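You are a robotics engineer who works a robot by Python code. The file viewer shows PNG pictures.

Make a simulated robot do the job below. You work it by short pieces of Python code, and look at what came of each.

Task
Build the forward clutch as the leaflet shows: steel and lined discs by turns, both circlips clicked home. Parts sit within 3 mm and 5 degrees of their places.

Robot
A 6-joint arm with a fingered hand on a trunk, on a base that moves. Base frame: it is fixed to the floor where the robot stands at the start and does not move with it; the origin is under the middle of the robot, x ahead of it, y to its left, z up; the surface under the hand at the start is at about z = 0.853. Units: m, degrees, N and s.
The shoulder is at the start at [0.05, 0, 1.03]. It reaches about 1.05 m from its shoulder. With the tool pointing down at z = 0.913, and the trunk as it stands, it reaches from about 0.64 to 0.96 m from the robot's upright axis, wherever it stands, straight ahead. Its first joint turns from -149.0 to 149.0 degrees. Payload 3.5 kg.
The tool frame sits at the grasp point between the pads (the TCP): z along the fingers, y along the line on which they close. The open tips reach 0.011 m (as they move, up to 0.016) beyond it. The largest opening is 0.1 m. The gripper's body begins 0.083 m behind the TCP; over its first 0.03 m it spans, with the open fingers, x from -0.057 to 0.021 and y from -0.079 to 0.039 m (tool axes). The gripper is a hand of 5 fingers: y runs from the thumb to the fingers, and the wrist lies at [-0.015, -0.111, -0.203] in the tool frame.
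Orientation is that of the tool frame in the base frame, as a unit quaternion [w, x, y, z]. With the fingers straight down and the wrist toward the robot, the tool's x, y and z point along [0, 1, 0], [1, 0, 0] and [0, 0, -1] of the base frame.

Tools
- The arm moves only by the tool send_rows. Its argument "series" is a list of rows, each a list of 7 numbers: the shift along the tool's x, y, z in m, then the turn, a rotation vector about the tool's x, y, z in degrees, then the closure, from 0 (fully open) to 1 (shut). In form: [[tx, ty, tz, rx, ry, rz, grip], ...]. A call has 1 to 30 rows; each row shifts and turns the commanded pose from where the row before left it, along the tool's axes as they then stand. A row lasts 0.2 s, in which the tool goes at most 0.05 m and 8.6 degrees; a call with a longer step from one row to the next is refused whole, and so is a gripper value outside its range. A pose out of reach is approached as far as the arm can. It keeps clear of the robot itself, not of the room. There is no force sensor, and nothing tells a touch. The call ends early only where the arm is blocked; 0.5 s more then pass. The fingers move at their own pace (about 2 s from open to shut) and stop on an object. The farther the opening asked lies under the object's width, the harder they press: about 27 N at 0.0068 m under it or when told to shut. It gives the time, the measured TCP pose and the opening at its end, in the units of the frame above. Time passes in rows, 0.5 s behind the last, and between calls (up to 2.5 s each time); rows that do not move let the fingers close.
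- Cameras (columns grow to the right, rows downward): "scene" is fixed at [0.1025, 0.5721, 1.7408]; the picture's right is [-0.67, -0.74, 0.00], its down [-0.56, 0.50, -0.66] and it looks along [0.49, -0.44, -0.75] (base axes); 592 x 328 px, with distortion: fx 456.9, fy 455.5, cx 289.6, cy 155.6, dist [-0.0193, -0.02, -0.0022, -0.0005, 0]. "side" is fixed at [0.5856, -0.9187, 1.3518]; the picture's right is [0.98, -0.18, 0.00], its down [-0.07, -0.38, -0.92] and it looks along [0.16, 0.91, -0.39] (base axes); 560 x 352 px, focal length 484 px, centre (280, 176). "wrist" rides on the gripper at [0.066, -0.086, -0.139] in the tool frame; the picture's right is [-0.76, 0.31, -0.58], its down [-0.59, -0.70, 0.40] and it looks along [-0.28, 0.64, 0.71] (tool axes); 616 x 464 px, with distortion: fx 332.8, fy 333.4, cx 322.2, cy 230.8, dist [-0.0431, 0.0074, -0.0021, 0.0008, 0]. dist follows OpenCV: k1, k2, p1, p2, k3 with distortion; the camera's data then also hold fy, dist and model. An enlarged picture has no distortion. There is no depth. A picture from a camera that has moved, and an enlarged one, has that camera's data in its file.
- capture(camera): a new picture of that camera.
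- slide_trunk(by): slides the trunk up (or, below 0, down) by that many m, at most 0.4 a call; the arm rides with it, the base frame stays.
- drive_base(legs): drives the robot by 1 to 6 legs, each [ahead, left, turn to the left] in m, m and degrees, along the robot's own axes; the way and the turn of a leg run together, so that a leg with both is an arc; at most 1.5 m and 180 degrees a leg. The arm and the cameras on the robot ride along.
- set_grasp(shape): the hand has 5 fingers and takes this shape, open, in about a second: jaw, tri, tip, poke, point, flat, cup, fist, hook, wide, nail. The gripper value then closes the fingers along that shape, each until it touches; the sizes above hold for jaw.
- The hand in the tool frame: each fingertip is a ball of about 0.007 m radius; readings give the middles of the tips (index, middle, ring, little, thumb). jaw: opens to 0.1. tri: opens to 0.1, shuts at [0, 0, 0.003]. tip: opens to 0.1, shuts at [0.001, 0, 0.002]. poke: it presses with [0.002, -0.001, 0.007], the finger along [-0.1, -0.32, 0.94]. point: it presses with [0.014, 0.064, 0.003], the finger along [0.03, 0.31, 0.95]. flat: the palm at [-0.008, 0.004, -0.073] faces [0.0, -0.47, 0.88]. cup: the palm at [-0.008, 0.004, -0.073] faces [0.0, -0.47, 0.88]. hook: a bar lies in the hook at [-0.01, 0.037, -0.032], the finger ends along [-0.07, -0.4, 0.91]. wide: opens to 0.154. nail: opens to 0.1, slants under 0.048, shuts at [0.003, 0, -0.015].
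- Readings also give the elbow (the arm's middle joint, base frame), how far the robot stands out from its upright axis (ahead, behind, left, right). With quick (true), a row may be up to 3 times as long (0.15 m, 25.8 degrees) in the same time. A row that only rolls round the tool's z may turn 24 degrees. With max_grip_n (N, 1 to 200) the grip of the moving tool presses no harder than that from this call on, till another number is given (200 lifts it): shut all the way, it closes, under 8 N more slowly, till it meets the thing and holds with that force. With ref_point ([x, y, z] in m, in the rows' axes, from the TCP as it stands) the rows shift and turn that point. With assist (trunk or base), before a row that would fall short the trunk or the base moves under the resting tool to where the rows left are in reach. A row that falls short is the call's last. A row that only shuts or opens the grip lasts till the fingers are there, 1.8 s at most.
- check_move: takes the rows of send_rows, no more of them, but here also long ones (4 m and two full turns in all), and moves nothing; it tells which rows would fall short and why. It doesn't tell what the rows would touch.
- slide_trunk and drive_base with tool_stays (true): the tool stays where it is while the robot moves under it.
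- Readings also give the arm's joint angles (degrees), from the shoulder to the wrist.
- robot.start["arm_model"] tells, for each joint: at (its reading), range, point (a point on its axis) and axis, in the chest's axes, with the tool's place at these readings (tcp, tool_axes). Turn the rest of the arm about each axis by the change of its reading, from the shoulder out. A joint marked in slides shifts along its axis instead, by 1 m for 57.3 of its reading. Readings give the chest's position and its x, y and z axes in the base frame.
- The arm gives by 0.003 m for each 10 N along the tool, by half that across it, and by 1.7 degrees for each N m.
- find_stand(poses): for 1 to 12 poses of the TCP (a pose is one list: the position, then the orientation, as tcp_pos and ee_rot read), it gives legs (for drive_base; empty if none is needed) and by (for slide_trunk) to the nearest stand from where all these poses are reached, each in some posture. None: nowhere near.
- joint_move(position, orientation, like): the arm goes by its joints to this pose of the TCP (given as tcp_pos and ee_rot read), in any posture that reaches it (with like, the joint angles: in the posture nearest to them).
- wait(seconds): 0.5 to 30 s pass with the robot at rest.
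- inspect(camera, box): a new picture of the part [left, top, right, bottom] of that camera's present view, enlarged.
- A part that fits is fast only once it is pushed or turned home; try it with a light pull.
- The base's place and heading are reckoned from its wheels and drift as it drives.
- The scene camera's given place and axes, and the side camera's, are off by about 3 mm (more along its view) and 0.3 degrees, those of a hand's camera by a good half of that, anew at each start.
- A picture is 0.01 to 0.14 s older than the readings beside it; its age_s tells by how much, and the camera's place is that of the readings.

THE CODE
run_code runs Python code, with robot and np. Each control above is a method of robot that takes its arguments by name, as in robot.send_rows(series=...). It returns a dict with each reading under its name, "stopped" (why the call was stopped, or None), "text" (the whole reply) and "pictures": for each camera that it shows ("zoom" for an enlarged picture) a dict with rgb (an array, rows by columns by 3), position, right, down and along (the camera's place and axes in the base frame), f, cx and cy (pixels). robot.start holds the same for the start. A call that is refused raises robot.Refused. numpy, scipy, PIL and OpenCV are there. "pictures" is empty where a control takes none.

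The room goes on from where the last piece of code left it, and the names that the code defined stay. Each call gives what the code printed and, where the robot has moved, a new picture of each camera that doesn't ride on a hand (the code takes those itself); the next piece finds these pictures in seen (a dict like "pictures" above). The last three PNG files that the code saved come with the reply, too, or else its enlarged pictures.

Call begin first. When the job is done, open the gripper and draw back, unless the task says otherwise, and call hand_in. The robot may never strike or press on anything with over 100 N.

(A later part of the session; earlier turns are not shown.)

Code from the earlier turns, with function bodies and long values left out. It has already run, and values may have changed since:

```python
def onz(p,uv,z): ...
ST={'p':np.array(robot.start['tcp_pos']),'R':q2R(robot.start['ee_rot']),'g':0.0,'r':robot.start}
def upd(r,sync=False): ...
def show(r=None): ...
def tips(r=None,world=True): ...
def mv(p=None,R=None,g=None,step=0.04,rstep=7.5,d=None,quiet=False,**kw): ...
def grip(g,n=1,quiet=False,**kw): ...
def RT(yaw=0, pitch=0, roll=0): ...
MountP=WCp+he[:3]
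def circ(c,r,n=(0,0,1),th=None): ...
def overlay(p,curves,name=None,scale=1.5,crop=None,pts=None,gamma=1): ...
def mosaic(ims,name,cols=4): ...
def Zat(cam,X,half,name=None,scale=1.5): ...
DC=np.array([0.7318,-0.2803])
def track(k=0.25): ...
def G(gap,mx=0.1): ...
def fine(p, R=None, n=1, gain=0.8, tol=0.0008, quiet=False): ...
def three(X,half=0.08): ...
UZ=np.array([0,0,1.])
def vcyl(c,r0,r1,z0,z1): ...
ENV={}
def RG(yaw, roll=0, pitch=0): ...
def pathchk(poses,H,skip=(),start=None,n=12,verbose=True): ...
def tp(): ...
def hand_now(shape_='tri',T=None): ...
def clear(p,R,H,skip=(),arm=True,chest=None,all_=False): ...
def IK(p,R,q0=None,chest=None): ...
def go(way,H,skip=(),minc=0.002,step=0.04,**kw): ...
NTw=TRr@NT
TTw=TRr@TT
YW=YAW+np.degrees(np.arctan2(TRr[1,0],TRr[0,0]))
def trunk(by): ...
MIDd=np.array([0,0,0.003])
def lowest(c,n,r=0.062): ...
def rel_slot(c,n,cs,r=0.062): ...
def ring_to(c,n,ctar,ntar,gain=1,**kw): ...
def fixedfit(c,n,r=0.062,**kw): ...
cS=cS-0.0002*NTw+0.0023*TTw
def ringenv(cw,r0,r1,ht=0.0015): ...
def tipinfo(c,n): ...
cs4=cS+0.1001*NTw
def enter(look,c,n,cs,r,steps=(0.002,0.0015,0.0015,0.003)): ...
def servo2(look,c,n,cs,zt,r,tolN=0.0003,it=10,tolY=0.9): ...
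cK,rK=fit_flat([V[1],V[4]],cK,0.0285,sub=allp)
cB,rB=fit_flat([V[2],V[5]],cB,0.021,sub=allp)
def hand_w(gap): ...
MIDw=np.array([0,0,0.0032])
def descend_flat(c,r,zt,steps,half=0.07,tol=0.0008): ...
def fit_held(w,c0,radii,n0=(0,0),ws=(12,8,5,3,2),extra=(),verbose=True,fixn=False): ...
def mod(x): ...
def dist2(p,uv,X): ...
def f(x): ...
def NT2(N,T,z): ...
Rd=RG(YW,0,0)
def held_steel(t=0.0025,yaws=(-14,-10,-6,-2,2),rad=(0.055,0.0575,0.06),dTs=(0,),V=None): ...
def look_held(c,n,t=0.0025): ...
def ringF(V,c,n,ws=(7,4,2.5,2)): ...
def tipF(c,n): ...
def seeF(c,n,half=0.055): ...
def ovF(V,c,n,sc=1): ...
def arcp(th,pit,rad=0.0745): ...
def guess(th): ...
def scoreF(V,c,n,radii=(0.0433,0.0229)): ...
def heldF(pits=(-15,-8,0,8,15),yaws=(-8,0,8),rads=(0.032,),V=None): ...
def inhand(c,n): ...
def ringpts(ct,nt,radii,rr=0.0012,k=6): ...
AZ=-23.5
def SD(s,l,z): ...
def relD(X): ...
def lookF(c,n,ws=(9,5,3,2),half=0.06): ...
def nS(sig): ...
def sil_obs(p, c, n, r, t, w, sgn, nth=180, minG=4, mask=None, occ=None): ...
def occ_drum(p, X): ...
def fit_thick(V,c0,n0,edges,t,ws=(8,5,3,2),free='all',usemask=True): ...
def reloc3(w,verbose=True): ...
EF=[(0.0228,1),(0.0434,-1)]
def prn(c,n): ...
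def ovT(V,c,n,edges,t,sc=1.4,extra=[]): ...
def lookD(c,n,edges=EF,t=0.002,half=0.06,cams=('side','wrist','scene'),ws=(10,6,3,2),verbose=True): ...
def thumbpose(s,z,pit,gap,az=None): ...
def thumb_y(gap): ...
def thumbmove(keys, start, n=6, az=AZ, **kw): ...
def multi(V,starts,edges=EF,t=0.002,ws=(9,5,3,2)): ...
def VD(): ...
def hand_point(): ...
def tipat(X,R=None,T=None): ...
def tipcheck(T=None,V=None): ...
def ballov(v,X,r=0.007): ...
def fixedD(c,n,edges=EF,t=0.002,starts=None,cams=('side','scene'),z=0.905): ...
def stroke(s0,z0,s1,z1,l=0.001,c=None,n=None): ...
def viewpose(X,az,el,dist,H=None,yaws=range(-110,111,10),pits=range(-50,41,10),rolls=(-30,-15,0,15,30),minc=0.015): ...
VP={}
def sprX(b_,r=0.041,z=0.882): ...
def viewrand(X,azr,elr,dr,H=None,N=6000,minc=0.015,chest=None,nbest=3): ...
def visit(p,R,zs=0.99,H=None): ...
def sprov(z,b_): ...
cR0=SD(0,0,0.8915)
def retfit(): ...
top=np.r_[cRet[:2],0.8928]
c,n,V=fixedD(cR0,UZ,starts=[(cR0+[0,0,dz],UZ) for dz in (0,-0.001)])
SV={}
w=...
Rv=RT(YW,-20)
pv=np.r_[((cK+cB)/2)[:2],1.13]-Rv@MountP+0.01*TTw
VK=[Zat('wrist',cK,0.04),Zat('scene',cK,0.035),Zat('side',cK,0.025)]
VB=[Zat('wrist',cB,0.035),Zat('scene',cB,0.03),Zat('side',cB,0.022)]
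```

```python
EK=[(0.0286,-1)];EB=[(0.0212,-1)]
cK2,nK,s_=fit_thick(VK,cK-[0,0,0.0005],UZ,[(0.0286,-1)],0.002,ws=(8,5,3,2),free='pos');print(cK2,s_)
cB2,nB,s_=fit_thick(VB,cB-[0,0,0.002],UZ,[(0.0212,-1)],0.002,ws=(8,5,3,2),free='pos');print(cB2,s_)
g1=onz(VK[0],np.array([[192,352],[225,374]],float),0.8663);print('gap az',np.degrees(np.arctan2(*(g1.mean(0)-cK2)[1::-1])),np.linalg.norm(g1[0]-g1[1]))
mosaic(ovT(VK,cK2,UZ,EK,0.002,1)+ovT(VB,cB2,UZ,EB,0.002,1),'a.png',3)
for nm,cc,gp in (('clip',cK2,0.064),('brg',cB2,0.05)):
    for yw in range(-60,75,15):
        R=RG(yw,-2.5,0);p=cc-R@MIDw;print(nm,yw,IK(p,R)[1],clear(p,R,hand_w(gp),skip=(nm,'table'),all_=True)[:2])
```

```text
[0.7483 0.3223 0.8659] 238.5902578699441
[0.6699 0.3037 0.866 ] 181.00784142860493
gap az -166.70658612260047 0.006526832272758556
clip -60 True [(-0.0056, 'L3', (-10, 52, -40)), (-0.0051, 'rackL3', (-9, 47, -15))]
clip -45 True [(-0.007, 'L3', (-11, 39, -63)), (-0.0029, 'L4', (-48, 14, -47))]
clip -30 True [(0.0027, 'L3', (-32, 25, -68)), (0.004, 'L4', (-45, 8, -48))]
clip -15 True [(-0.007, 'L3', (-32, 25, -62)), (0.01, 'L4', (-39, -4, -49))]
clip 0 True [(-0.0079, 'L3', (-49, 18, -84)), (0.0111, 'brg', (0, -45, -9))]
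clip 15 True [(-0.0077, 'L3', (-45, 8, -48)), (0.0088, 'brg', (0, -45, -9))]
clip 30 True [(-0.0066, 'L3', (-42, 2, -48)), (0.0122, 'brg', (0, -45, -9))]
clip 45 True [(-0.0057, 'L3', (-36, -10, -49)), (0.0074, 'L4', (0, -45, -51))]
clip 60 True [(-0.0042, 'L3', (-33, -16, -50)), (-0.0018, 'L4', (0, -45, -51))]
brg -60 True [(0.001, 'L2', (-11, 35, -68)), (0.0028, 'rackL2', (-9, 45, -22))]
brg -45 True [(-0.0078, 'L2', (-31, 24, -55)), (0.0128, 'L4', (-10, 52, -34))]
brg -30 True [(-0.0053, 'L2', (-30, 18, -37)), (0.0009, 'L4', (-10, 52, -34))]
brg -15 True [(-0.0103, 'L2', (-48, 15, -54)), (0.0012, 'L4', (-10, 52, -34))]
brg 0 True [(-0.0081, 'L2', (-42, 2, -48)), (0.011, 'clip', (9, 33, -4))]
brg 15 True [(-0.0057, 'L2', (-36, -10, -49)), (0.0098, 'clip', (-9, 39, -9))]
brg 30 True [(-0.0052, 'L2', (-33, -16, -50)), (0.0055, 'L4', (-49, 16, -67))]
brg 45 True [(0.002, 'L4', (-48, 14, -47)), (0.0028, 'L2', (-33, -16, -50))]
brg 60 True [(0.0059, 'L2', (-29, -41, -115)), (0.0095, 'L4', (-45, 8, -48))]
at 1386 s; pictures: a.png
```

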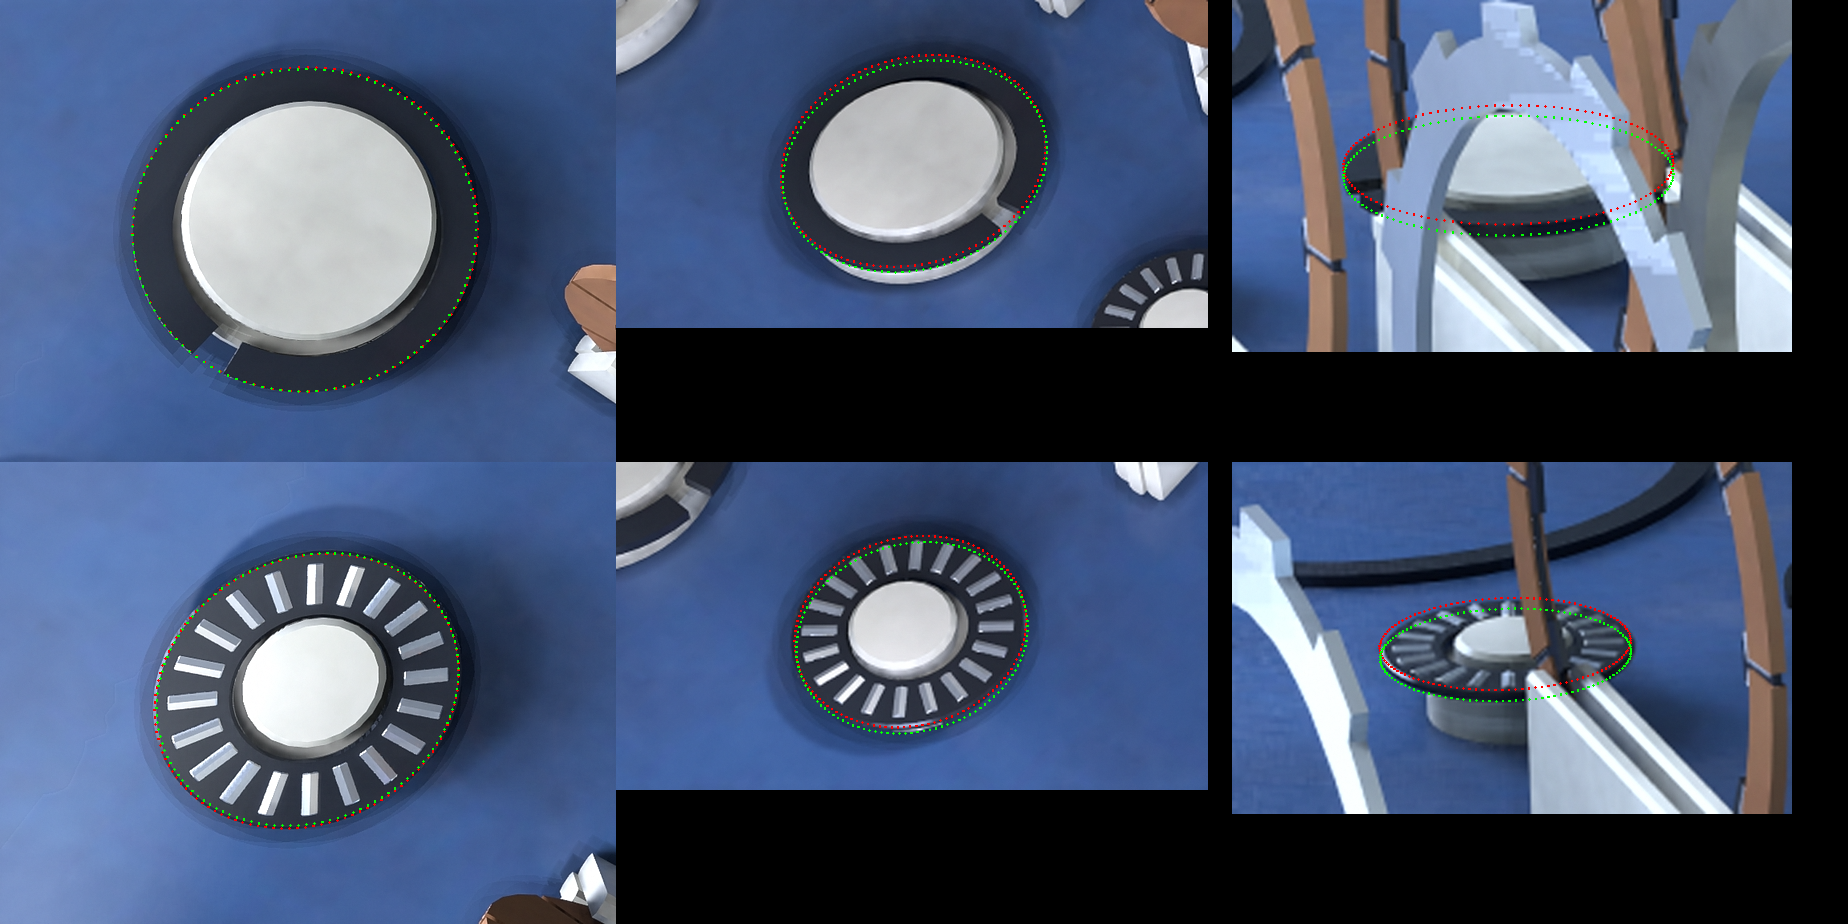

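```python
def tdisc(c,n,r0,yaw=None):
    up=UZ-n*n[2];return c+r0*up
grip(G(0.022),2,quiet=True,max_grip_n=200);Hd=hand_now()
go([(np.array([0.76,0.15,1.07]),Rd)],Hd);track();robot.wait(seconds=0.5)
c,n,V=fixedfit(np.r_[(cS+0.05*NTw)[:2],0.9175],NTw,ws=(10,4,3));rel_slot(c,n,cS)
gp_=tdisc(c,n,0.0562);pg=gp_-Rd@MIDd
go([(pg+[0,0,0.035],Rd)],Hd,skip=('L3',));track()
mv(pg,Rd,step=0.008,quiet=True);fine(pg,Rd,n=2,gain=0.6);tipinfo(c,n)
def ov_lined(V,c,n,sc=1): return [overlay(v,[circ(c-n*0.00125,0.062,n),circ(c+n*0.00125,0.062,n)],scale=sc,pts=tips()[[0,1,4]]) for v in V]
V=three(gp_,0.04);mosaic(ov_lined(V,c,n),'b.png',3)
```

```text
path clearance (0.0245, 'L3', (-9, 18, 4), array([0.757, 0.258, 1.018])) IK bad [] 0 end q [-10.1  97.5   0.    8.    2.5 -60.6  -4.1]
yaw -0.1 tilt 0.0 low N,T mm [50.2 -0.4] z 0.8557 hand z 1.0702
path clearance (0.0335, 'L4', (-1, -19, 2), array([0.782, 0.23 , 1.012])) IK bad [] 0 end q [-16.7  92.    0.   10.   -2.2 -55.1   3.7]
fine err mm [-0.5  0.3 -0.2] rot [ 0.17 -0.02 -0.08]
tips off plane [ 17.5  17.4 -19.6] radius [55.  55.  56.1]
at 1391 s; pictures: scene, side, b.png
```

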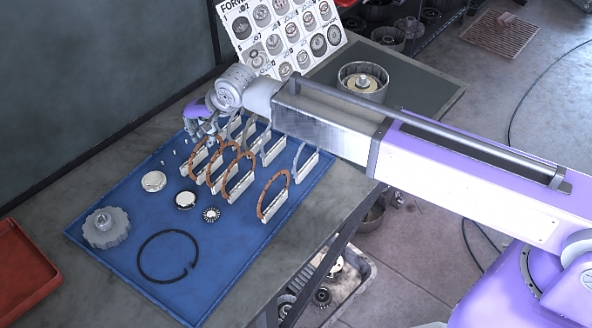

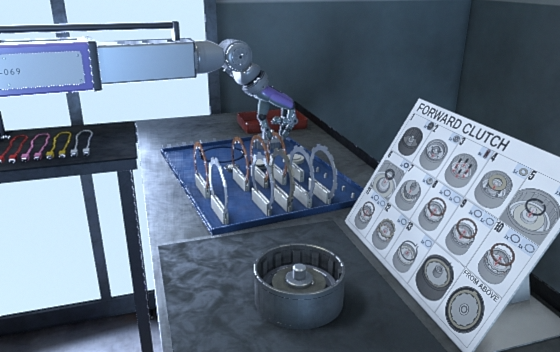

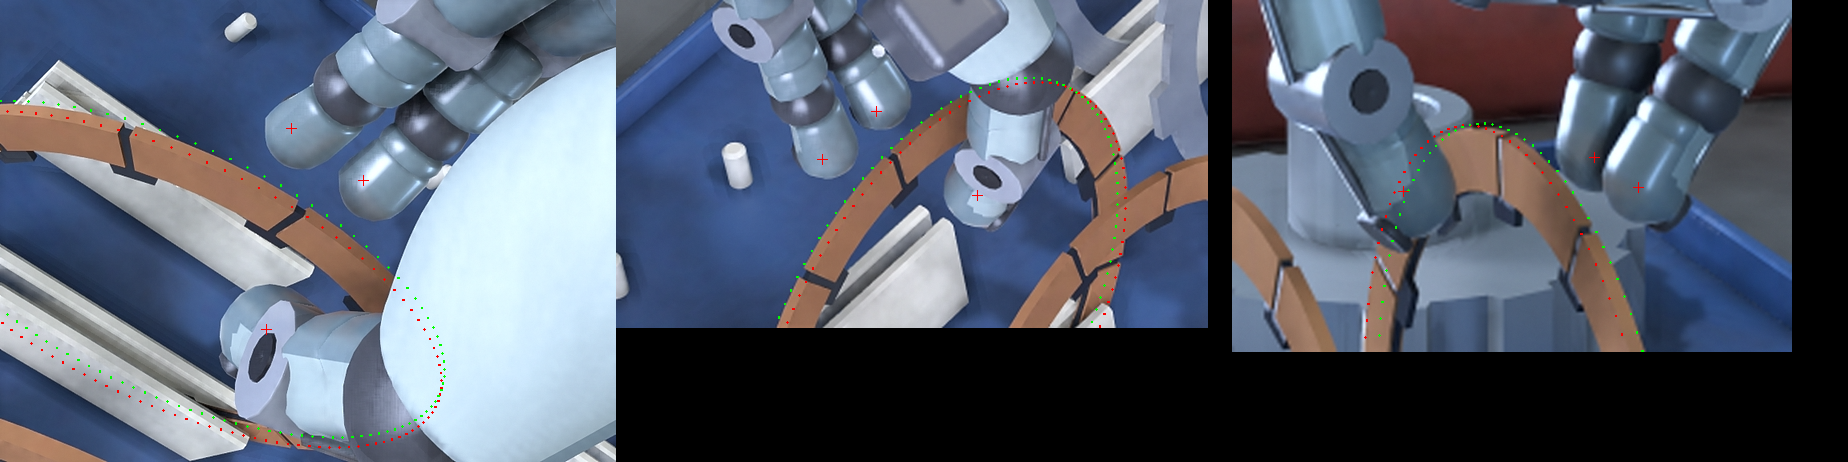

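```python
def look_lined(c,n): return fixedfit(c,n,ws=(14,8,4,3))
mv(d=0.0008*NTw-[0,0,0.0003],quiet=True)
for i in range(3): grip(1,1,max_grip_n=15,quiet=True)
tp();c,n,V=look_lined(c,n);tipinfo(c,n)
mv(d=[0,0,0.042],step=0.005,quiet=True);c,n,V=look_lined(c+[0,0,0.042],n);rel_slot(c,n,cS);tipinfo(c,n)
ctar=np.r_[cs4[:2],0.8855+0.062+0.006];p1,R1=ring_to(c,n,ctar,NTw);mv(np.r_[p1[:2],ST['p'][2]],R1,step=0.012,quiet=True);mv(p1,R1,step=0.004,quiet=True)
c,n,ok=servo2(look_lined,ctar,NTw.copy(),cs4+0.0005*NTw,0.8870,0.062,tolN=0.00025,tolY=1.2);print(ok)
if ok:
    c,n,V,ok=enter(look_lined,c,n,cs4+0.0005*NTw,0.062);tipinfo(c,n)
else: c,n,V=look_lined(c,n)
b=lowest(c,n,0.062);mosaic(ov_lined(V,c,n)+[Zat('wrist',b+[0,0,0.01],0.04)['rgb'],Zat('side',b,0.025)['rgb']],'a.png',2)
```

```text
1394.5 gap 0.0 idx [8.9 6.7 2. ] thumb [ 1.1 -6.2  3.3] mid [-7.2  4.8  3.1]
tips off plane [ 7.2  5.5 -5.6] radius [57.6 56.6 55.8]
yaw -4.0 tilt 0.2 low N,T mm [51.1 -2.6] z 0.8969 hand z 1.0192
tips off plane [ 6.   6.7 -6.7] radius [59.3 57.5 57.8]
yaw -0.0 tilt 0.5 low N,T mm [2.  0.2] z 0.8928 hand z 1.0131
yaw 0.5 tilt 0.6 low N,T mm [0.3 1.7] z 0.8885 hand z 1.0094
yaw 0.4 tilt 0.6 low N,T mm [0.3 1.7] z 0.8857 hand z 1.0077
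yaw 0.4 tilt 0.6 low N,T mm [0.1 1.6] z 0.8856 hand z 1.0081
yaw 0.3 tilt 0.6 low N,T mm [-0.7  2. ] z 0.8871 hand z 1.0099
yaw -0.4 tilt 1.1 low N,T mm [0.6 2.5] z 0.8872 hand z 1.0102
yaw -0.5 tilt 1.2 low N,T mm [ 0.4 -0.1] z 0.8872 hand z 1.0099
yaw -0.4 tilt 1.2 low N,T mm [ 0.4 -0.1] z 0.8873 hand z 1.0102
yaw -1.9 tilt 1.7 low N,T mm [ 1.1 -1.8] z 0.8868 hand z 1.0099
yaw -2.1 tilt 2.4 low N,T mm [ 2.2 -3.2] z 0.8876 hand z 1.0103
False
at 1405 s; pictures: scene, side, a.png
```

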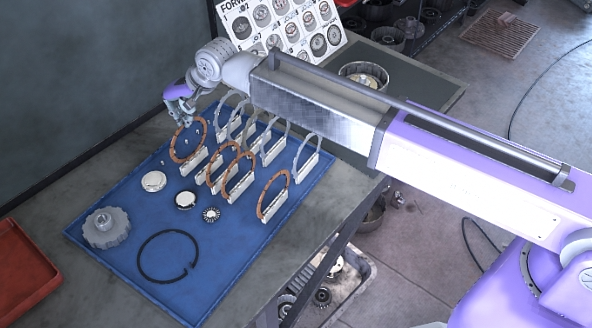

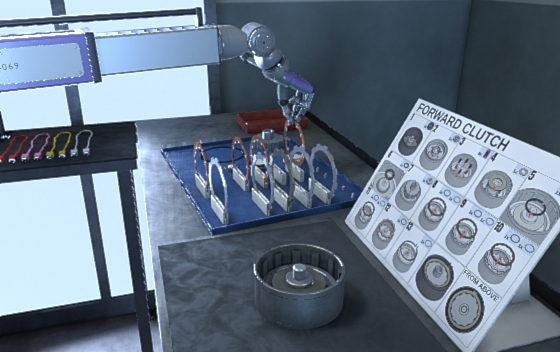

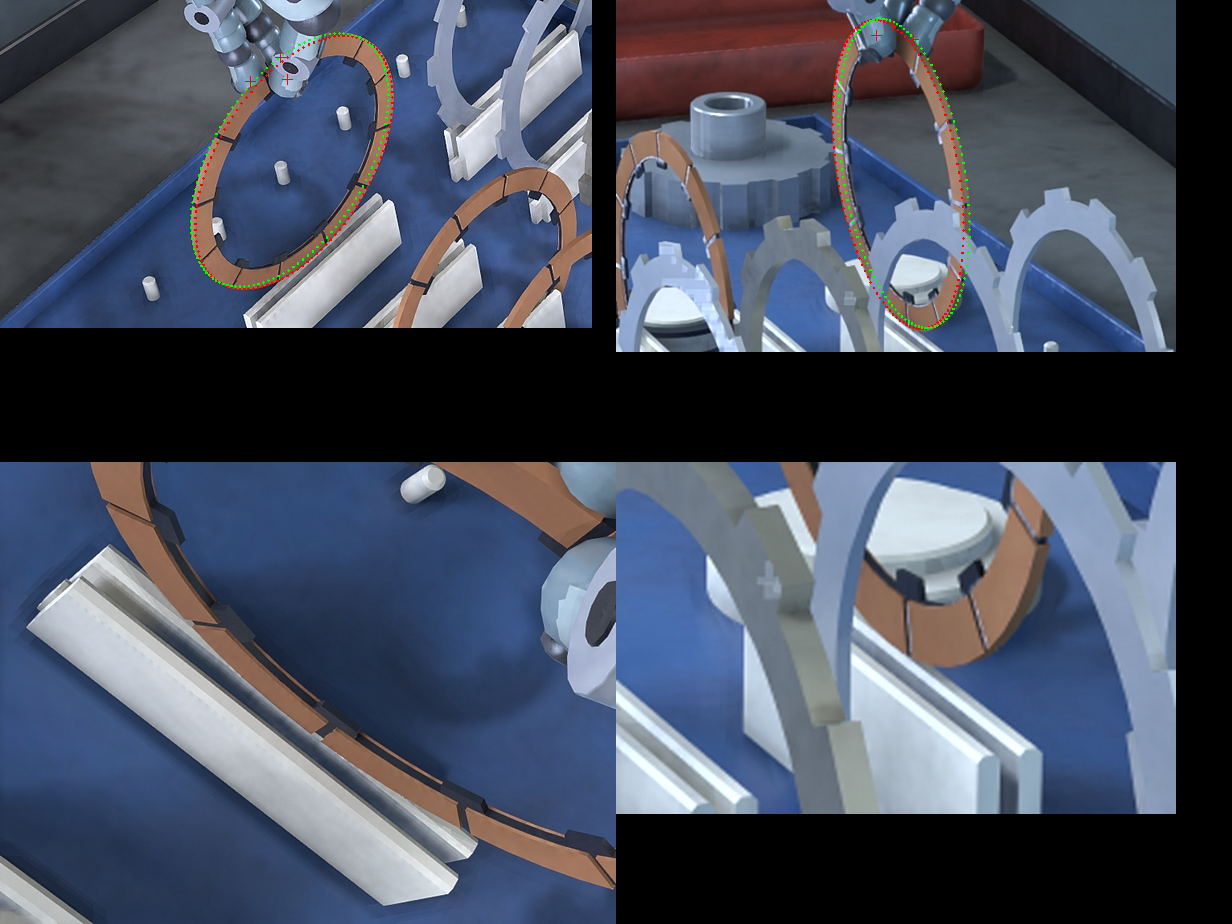

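```python
tipinfo(c,n);tp()
c,n,ok=servo2(look_lined,c,n,cs4+0.0005*NTw,0.8870,0.062,tolN=0.0004,tolY=1.6);print(ok)
if ok:
    c,n,V,ok=enter(look_lined,c,n,cs4+0.0005*NTw,0.062);tipinfo(c,n)
else: c,n,V=look_lined(c,n)
b=lowest(c,n,0.062);mosaic(ov_lined(V,c,n)+[Zat('wrist',b+[0,0,0.01],0.04)['rgb'],Zat('side',b,0.025)['rgb']],'a.png',2)
```

```text
tips off plane [ 4.1  4.8 -7.3] radius [59.2 57.7 58.3]
1404.7 gap 0.0 idx [8.9 5.5 2.1] thumb [ 0.5 -7.2  2.5] mid [-9.6  3.7  2.9]
yaw -0.5 tilt 2.5 low N,T mm [ 1.6 -0.8] z 0.8872 hand z 1.0095
yaw -0.4 tilt 2.4 low N,T mm [-0.4 -0.4] z 0.8875 hand z 1.0097
True
yaw -0.4 tilt 2.3 low N,T mm [-0.7 -0.6] z 0.8854 hand z 1.0073
yaw 0.0 tilt 2.2 low N,T mm [-1.1  1.1] z 0.8849 hand z 1.007
yaw 0.1 tilt 2.2 low N,T mm [-1.1  1.3] z 0.8848 hand z 1.0063
stuck
tips off plane [ 4.6  5.9 -7. ] radius [58.3 56.3 57.4]
at 1408 s; pictures: scene, side, a.png
```

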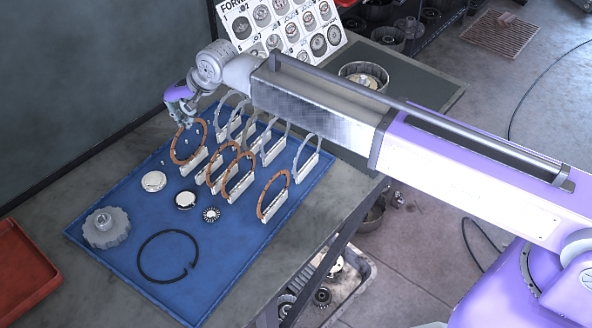

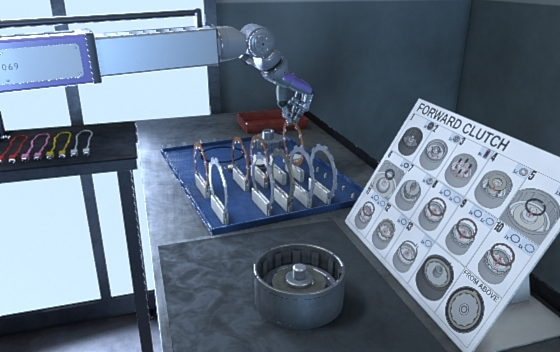

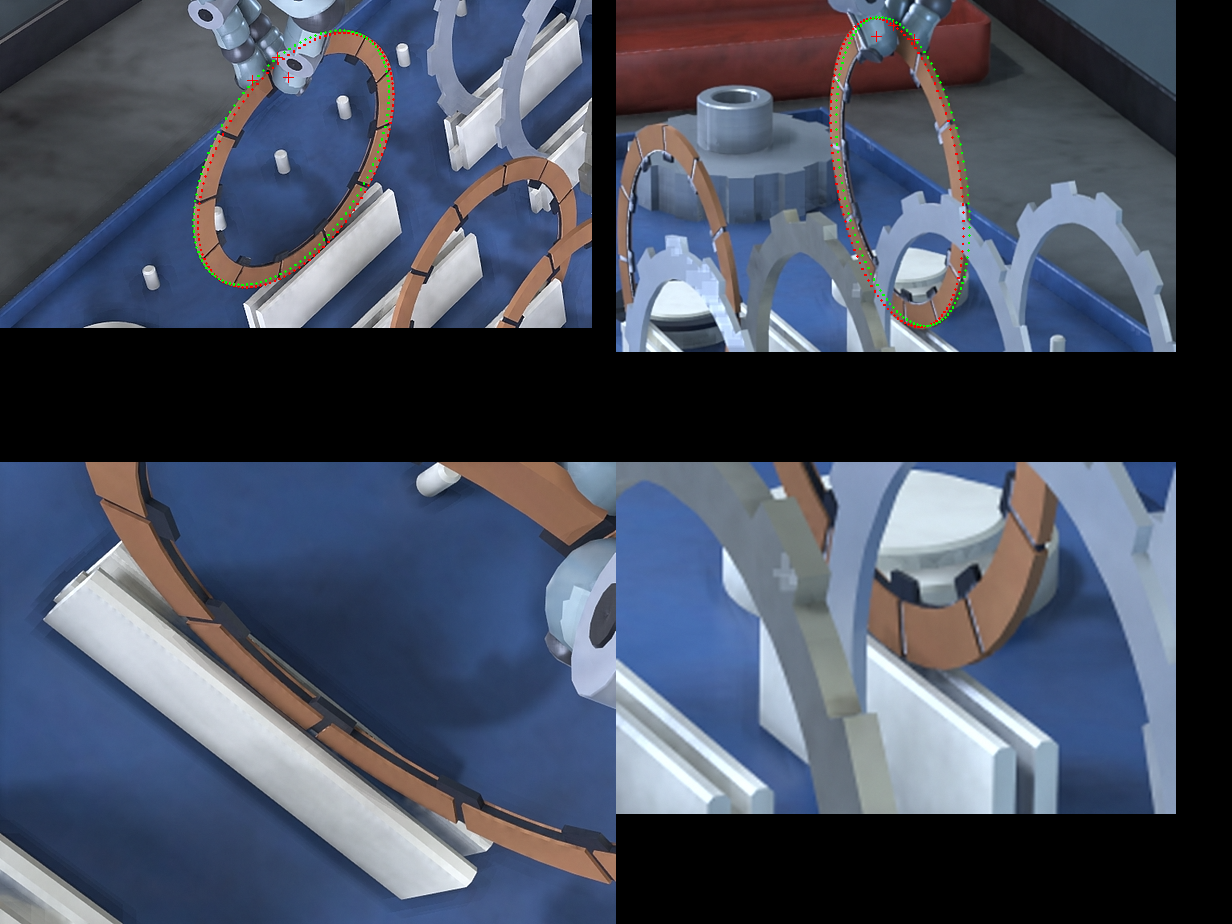

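```python
csx=cs4+0.0005*NTw
mv(d=[0,0,0.0012],quiet=True)
for i in range(5):
    mv(d=0.0007*NTw,quiet=True);c,n,V=look_lined(c,n);b=rel_slot(c,n,csx)
    if (b-csx)@NTw>-0.0004: break
c,n,V,ok=enter(look_lined,c,n,csx,0.062);print(ok)
if ok and lowest(c,n,0.062)[2]<0.882:
    p1,R1=ring_to(c,n,np.r_[csx[:2],c[2]],NTw,gain=0.7);mv(p1,R1,step=0.002,quiet=True);c,n,V=look_lined(c,n);rel_slot(c,n,csx)
    good=True
    for s in (0.005,0.006,0.006,0.0045):
        z0=lowest(c,n,0.062)[2];mv(d=[0,0,-s],step=0.002,quiet=True);c,n,V=look_lined(c-[0,0,s],n);b=rel_slot(c,n,csx)
        if z0-b[2]<s*0.4: good=False;print('not following');break
    if good:
        grip(G(0.020),2,max_grip_n=200,quiet=True);mv(d=[0,0,0.03],step=0.008,quiet=True);mv(d=[0,0,0.03],quiet=True);track()
        c,n,V=look_lined(c,n);rel_slot(c,n,csx);L3now=(c,n);ENV['L3']=ringenv(c,0.047,0.062,0.002)
mosaic(ov_lined(V,c,n,1.4),'a.png',2)
```

```text
yaw -1.0 tilt 1.5 low N,T mm [-0.9  1.4] z 0.8849 hand z 1.0063
yaw -1.0 tilt 1.2 low N,T mm [-1.   1.4] z 0.885 hand z 1.0072
yaw -0.9 tilt 1.0 low N,T mm [-0.9  1.2] z 0.8849 hand z 1.0071
yaw -1.0 tilt 0.6 low N,T mm [-0.9  1.3] z 0.8849 hand z 1.0064
yaw -0.9 tilt 0.4 low N,T mm [-1.   1.2] z 0.8848 hand z 1.0064
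yaw -1.0 tilt -0.1 low N,T mm [-1.  1.] z 0.8849 hand z 1.0057
stuck
False
at 1411 s; pictures: scene, side, a.png
```

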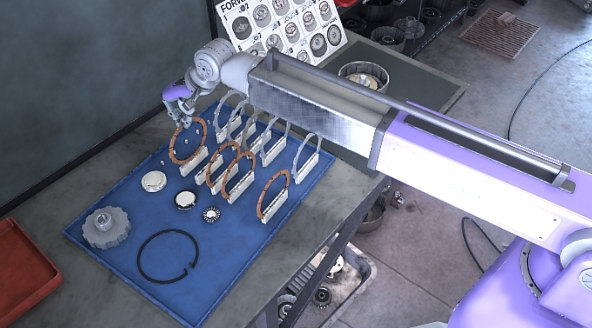

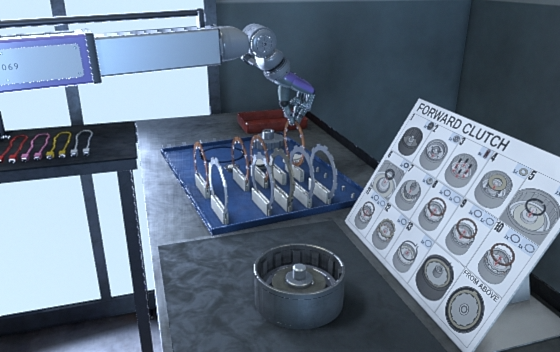

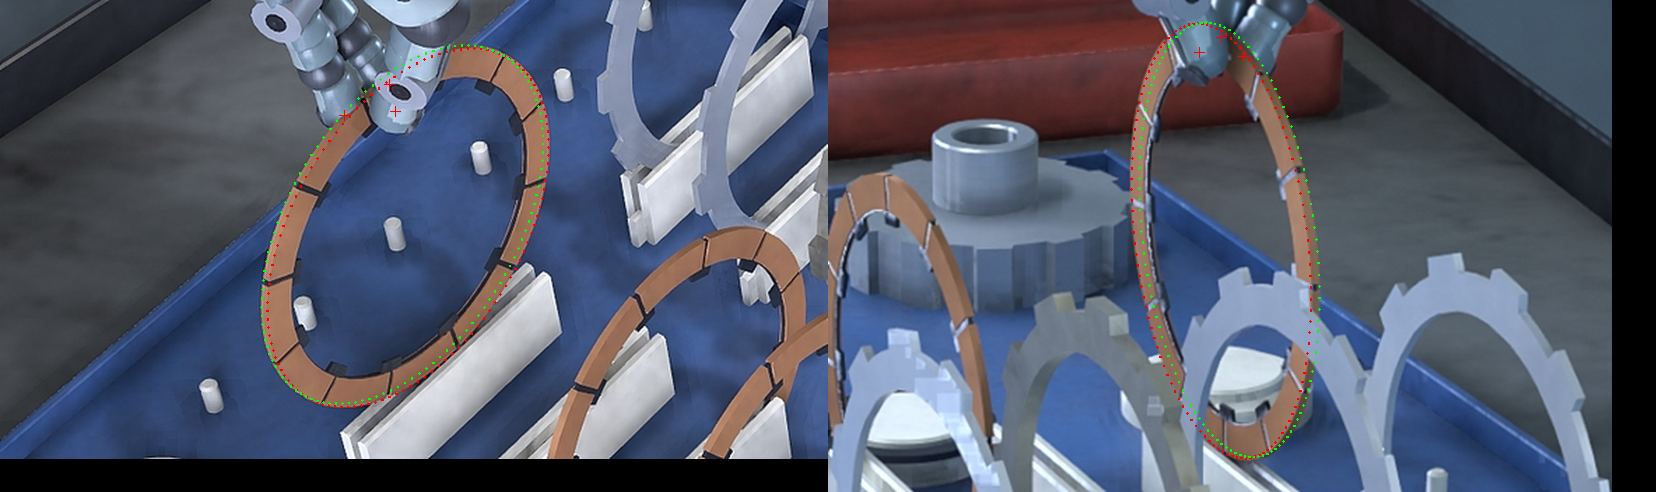

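```python
def park(look,c,n,csx,r,tries=3):
    for k in range(tries):
        c,n,ok=servo2(look,c,n,csx,0.8870,r,tolN=0.0003,tolY=1.6)
        if not ok: continue
        c,n,V,ok=enter(look,c,n,csx,r)
        if ok and lowest(c,n,r)[2]<0.882: break
        ok=False;mv(d=[0,0,0.005],step=0.002,quiet=True);c=c+[0,0,0.003]
    if not ok: return c,n,False
    for s in (0.005,0.006,0.006,0.0045):
        z0=lowest(c,n,r)[2];mv(d=[0,0,-s]+0.4*((csx-ST['mp'])@NTw)*NTw,step=0.002,quiet=True);c,n,V=look(c-[0,0,s],n);b=rel_slot(c,n,csx,r)
        if z0-b[2]<s*0.4: print('not following');return c,n,False
    grip(G(0.020),2,max_grip_n=200,quiet=True);mv(d=[0,0,0.03],step=0.008,quiet=True);mv(d=[0,0,0.03],quiet=True);track()
    c,n,V=look(c,n);rel_slot(c,n,csx,r);return c,n,True
mv(d=np.array([0,0,0.005])-0.002*NTw,step=0.002,quiet=True);c,n,V=look_lined(c+[0,0,0.003],n);rel_slot(c,n,csx);tipinfo(c,n)
c,n,ok=park(look_lined,c,n,csx,0.062);print(ok)
if ok: L3now=(c,n);ENV['L3']=ringenv(c,0.047,0.062,0.002)
c,n,V=look_lined(c,n);mosaic(ov_lined(V,c,n,1.4),'a.png',2)
```

```text
yaw -1.0 tilt 1.8 low N,T mm [ 1.9 -0.1] z 0.8853 hand z 1.0073
tips off plane [ 4.7  6.1 -6.7] radius [58.7 57.6 57.8]
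yaw -1.0 tilt 1.8 low N,T mm [ 1.9 -0.1] z 0.8853 hand z 1.0073
yaw 0.0 tilt 2.1 low N,T mm [ 2.3 -0.3] z 0.8869 hand z 1.0088
yaw 0.1 tilt 2.1 low N,T mm [0.5 0.1] z 0.8874 hand z 1.0093
yaw 0.0 tilt 2.1 low N,T mm [ 0.1 -0.5] z 0.8875 hand z 1.0097
yaw -0.0 tilt 2.1 low N,T mm [-0.3 -0.2] z 0.8846 hand z 1.0059
yaw -0.0 tilt 2.1 low N,T mm [-0.2 -0.6] z 0.8835 hand z 1.004
yaw -0.0 tilt 2.1 low N,T mm [-0.5  0.3] z 0.8821 hand z 1.0042
yaw 0.0 tilt 2.1 low N,T mm [-0.2  0.7] z 0.8788 hand z 1.0003
yaw 0.0 tilt 2.1 low N,T mm [-0.1 -0.3] z 0.8745 hand z 0.9969
yaw 0.0 tilt 1.7 low N,T mm [0.  0.2] z 0.8687 hand z 0.9913
yaw 0.0 tilt 1.1 low N,T mm [0.1 0.2] z 0.8626 hand z 0.9833
yaw 0.0 tilt 0.6 low N,T mm [0.1 1. ] z 0.8578 hand z 0.9794
yaw 0.4 tilt -0.0 low N,T mm [-0.1 -0.2] z 0.8558 hand z 1.0416
True
at 1426 s; pictures: scene, side, a.png
```

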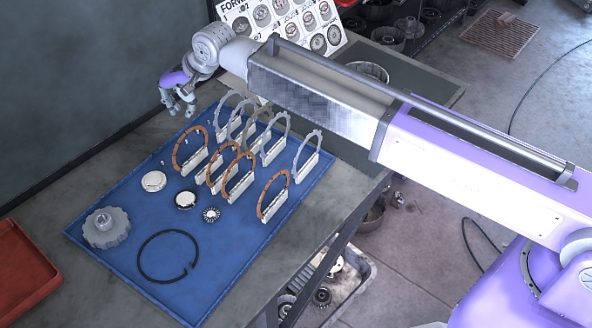

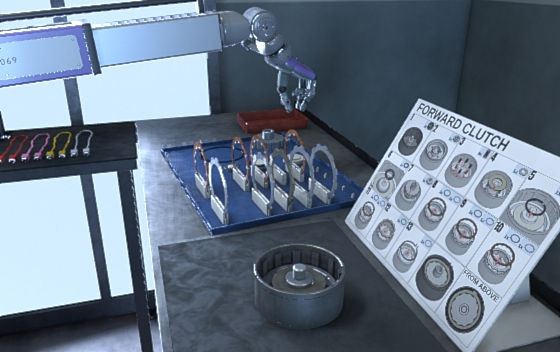

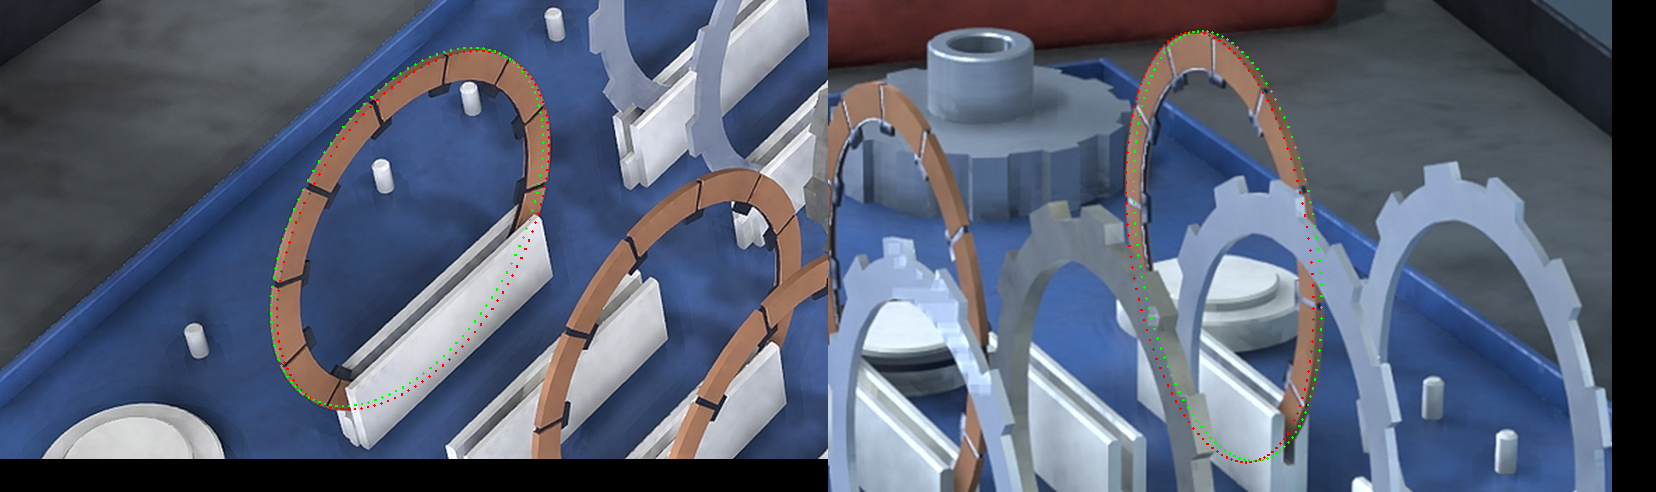

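```python
def mean_tips(n=6):
    A=[]
    for i in range(n):
        mv(d=[0,0,0.004*(1 if i%2==0 else -1)],quiet=True);A.append(tips(world=False)[[0,1,4]])
    return np.mean(A,0)
for gp in (0.053,0.064):
    TT_=[]
    for k in range(3):
        grip(G(gp+0.006),1,max_grip_n=200,quiet=True);grip(G(gp),2,quiet=True);TT_.append(tips(world=False)[[0,1,4]])
    print(gp,np.round(np.mean(TT_,0)*1000,1).tolist(),np.round(np.std(TT_,0).mean()*1000,2))
cK=cK2.copy();RK=RG(13.3,-1.5,0);pk=cK-RK@MIDw;Hk=hand_w(0.064)
way=[(pk+0.03*TTw+[0,0,0.17],RK),(pk+0.02*TTw+[0,0,0.06],RK),(pk+[0,0,0.025],RK),(pk+[0,0,0.002],RK)]
print(pathchk(way,Hk,skip=('clip','table')))
```

```text
0.053 [[8.6, 33.2, 3.8], [-8.7, 33.4, 3.6], [0.1, -33.9, 3.1]] 0.33
0.064 [[8.5, 38.3, 4.1], [-8.8, 38.4, 2.5], [0.1, -38.7, 3.2]] 0.38
path clearance (0.01, 'brg', (0, -42, -3), array([0.748, 0.322, 0.871])) IK bad [] 0 end q [-25.8  79.9   0.   10.8 -12.4 -44.4  18.2]
(0.01, True)
at 1436 s; pictures: scene, side
```

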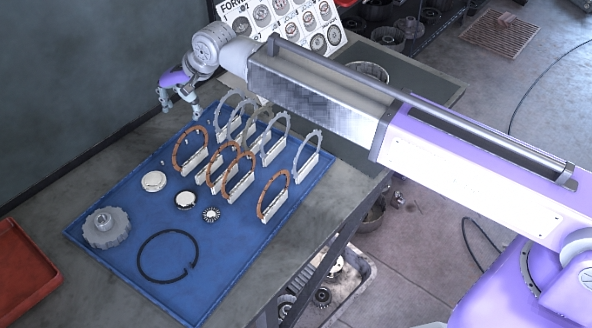

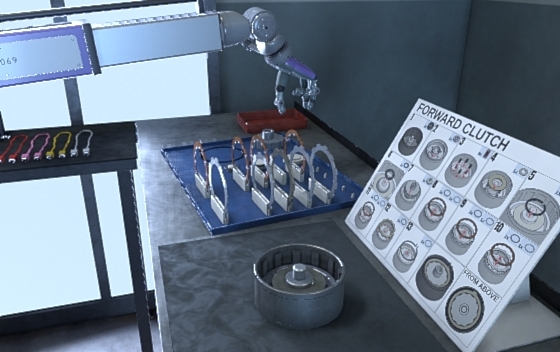

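```python
RK=RG(13.3,0,0.4);MIDw=np.array([0,0,0.0034]);pk=cK-RK@MIDw
go([(pk+0.03*TTw+[0,0,0.17],RK),(pk+0.02*TTw+[0,0,0.06],RK),(pk+[0,0,0.025],RK)],Hk,skip=('clip','table'),step=0.025);track()
topK=cK+[0,0,0.001]
w,cc=descend_flat(topK,0.0286,0.8654,(0.88,0.871,0.8665),half=0.05);show()
print(np.round(tips()[[0,1,4]],4))
T=tips();V=[Zat('wrist',cK,0.045),Zat('scene',cK,0.04),Zat('side',cK,0.03)]
mosaic([overlay(v,[circ(cK+[0,0,0.001],0.0286)]+[ballov(v,T[i]) for i in (0,1,4)],scale=1.4,gamma=0.75) for v in V],'a.png',2)
```

```text
path clearance (0.0158, 'L4', (-33, -16, -50), array([0.748, 0.322, 0.894])) IK bad [] 0 end q [-25.4  81.8   0.   10.4 -10.3 -45.4  16.9]
centre-pinch mm [ 1.4 -2.1] pinch z 0.891 tips z [0.8905 0.8923 0.8912]
centre-pinch mm [-0.7  1.1] pinch z 0.8805 tips z [0.88   0.8818 0.8807]
centre-pinch mm [-0.5  0.7] pinch z 0.8711 tips z [0.8706 0.8724 0.8713]
centre-pinch mm [-0.4  0.1] pinch z 0.8671 tips z [0.8667 0.8685 0.8673]
centre-pinch mm [-0.8  0.2] pinch z 0.8657 tips z [0.8652 0.867  0.8659]
t 1443.2 tcp [0.7496 0.3221 0.8686] err mm [ 1.9 -0.2  0.5] rot err [-0.2 -0.2  0. ] gap 0.0666 J [-25.4, 79.6, 0.0, 10.6, -10.9, -43.2, 17.3] stopped None
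[[0.7852 0.3398 0.8647]
 [0.7894 0.3233 0.8665]
 [0.7109 0.3131 0.8654]]
at 1443 s; pictures: scene, side, a.png
```

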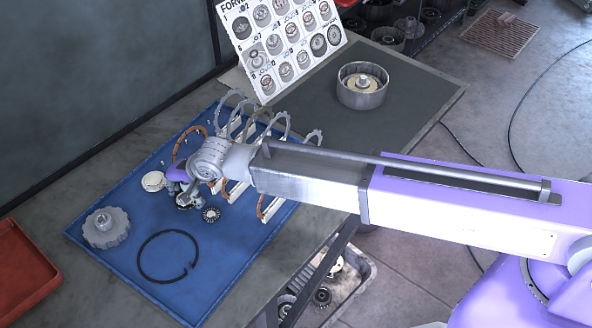

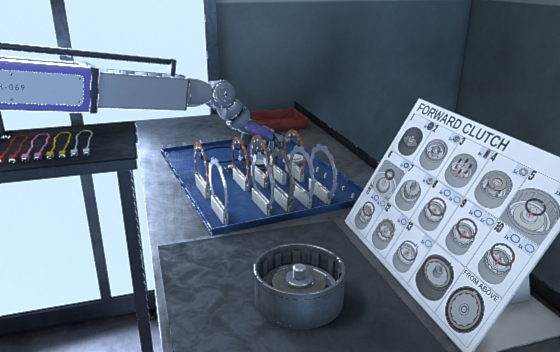

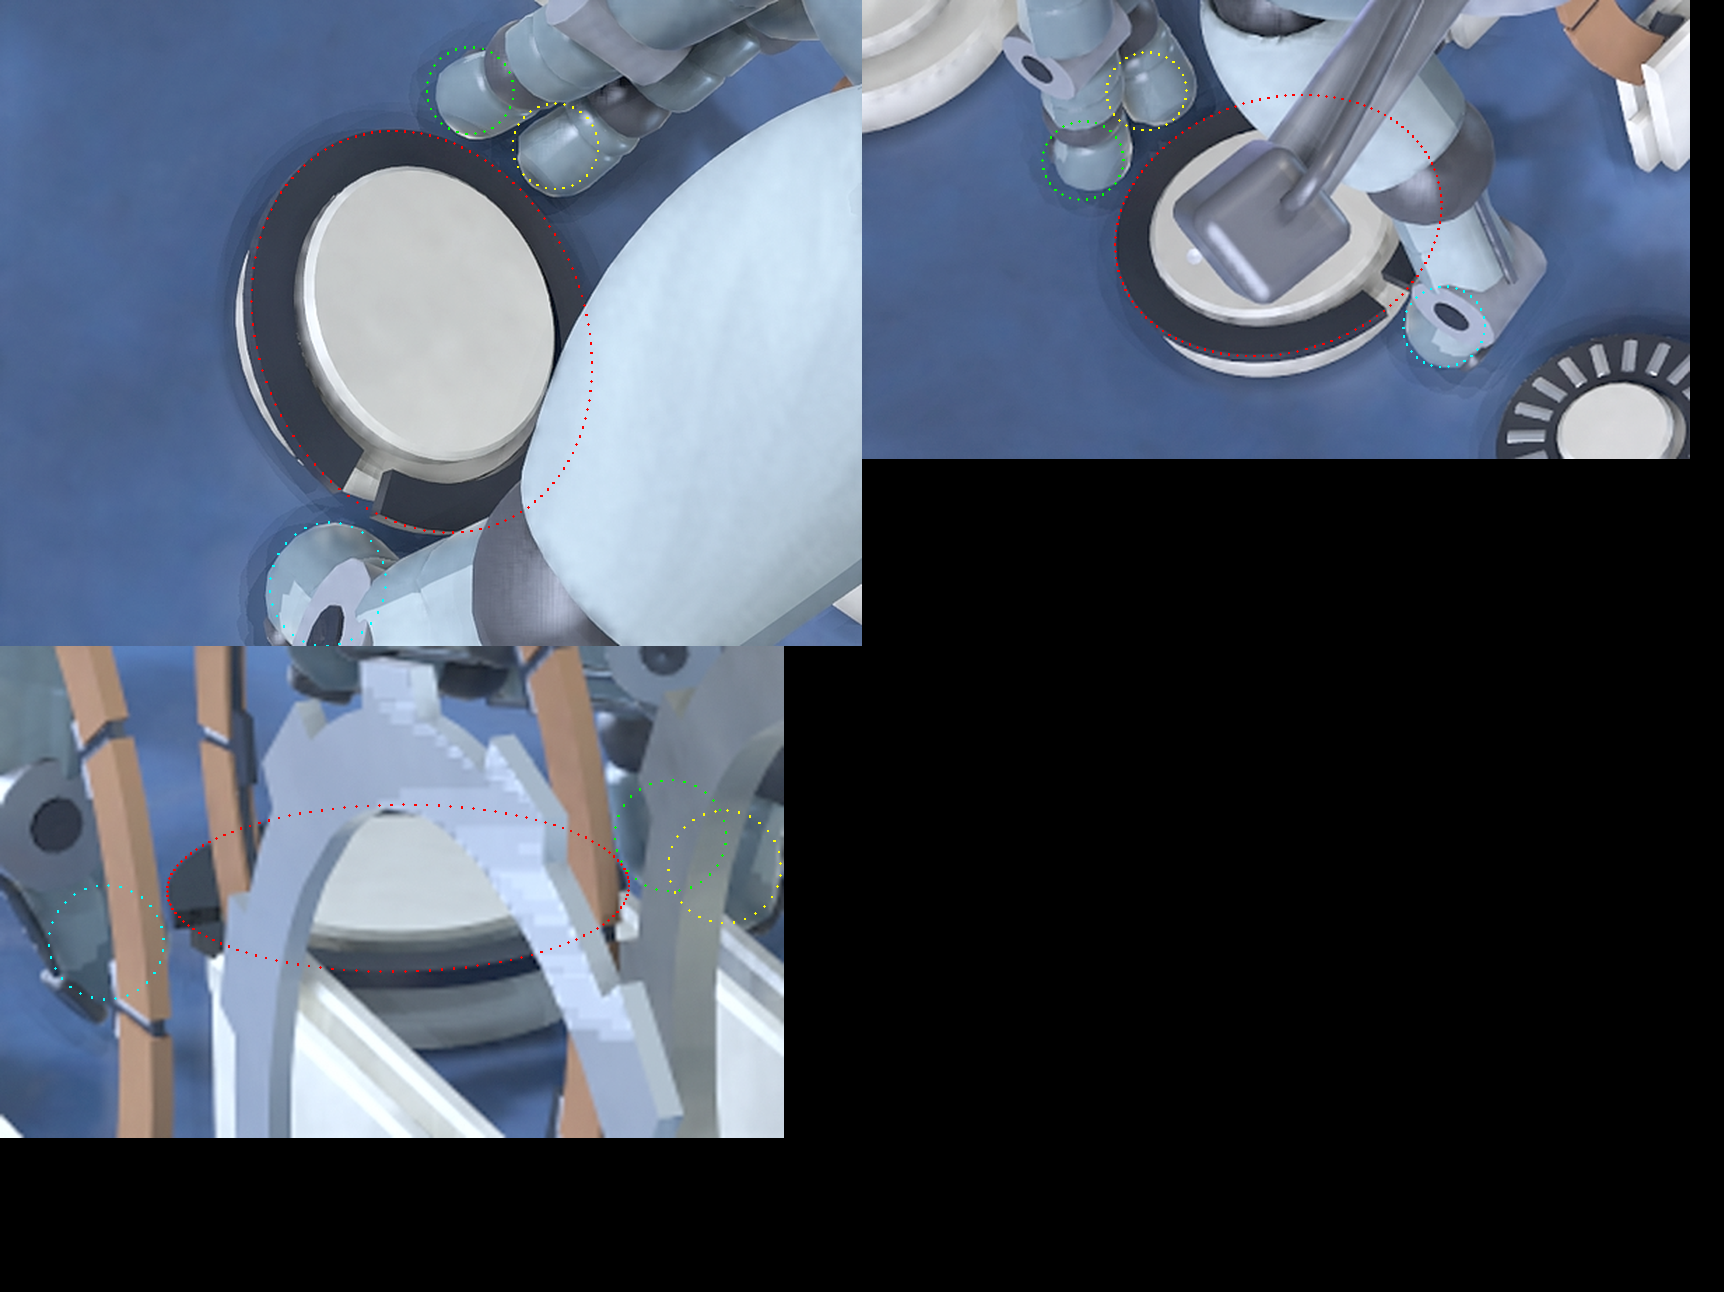

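```python
def held_flat(ct,nt,edges,t=0.002,half=0.04,ws=(5,3,2),free='all'):
    w=Zat('wrist',ST['mp']+ST['mR']@ct,half);c,n,s_=fit_thick([w],w['tcp']+w['Rt']@ct,w['Rt']@nt,edges,t,ws=ws,free=free)
    ct=w['Rt'].T@(c-w['tcp']);nt=w['Rt'].T@n;print('in tool',(ct*1000).round(2),'tilt x,y',np.degrees(nt[:2]).round(1),int(s_),'t',round(ST['r']['time'],1) if 'time' in ST['r'] else '');return ct,nt,w,c,n
EK2=[(0.0286,-1),(0.0224,1)]
grip(G(0.050),3,max_grip_n=3.5);ct,nt,w,c,n=held_flat(np.array([0,0,0.003]),-UZ,EK);I=[ovT([w],c,n,EK,0.002,1)[0]]
mv(d=[0,0,0.003],step=0.001,quiet=True);tp()
for i in range(4):
    upd(robot.wait(seconds=0.5 if i==0 else 4));ct,nt,w,c,n=held_flat(ct,nt,EK);print(c.round(4));tp()
    if i in (0,3): I.append(ovT([w],c,n,EK,0.002,1)[0])
mosaic(I+[Zat('side',cK,0.025)['rgb']],'a.png',2)
```

```text
gap 0.0537 tips [0.0093, 0.0337, 0.0037] [-0.0098, 0.0314, 0.0042] [0.0017, -0.0338, 0.0028]
in tool [0.71 0.5  3.86] tilt x,y [-0.1 -0.7] 47 t 
1445.6 gap 0.0537 idx [ 9.3 33.7  3.7] thumb [  1.7 -33.8   2.8] mid [-9.8 31.4  4.2]
in tool [1.07 0.08 3.02] tilt x,y [ 1.5 -0.4] 52 t 
[0.7485 0.3241 0.8684]
1446.1 gap 0.0537 idx [ 9.3 33.7  3.7] thumb [  1.7 -33.8   2.8] mid [-9.8 31.4  4.2]
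in tool [1.03 0.16 3.15] tilt x,y [ 1.6 -0.4] 53 t 
[0.7486 0.3241 0.8683]
1450.1 gap 0.0537 idx [ 9.3 33.7  3.7] thumb [  1.7 -33.8   2.8] mid [-9.8 31.4  4.2]
in tool [0.44 0.39 4.18] tilt x,y [ 1.8 -1.5] 50 t 
[0.749  0.3236 0.8673]
1454.1 gap 0.0536 idx [ 9.3 33.7  3.7] thumb [  0.6 -34.2   2.8] mid [-9.8 31.4  4.2]
in tool [0.85 0.08 3.49] tilt x,y [ 1.8 -0.9] 50 t 
[0.7486 0.3239 0.8679]
1458.1 gap 0.0536 idx [ 9.3 33.7  3.7] thumb [  0.6 -34.2   2.8] mid [-9.8 31.4  4.2]
at 1458 s; pictures: scene, side, a.png
```

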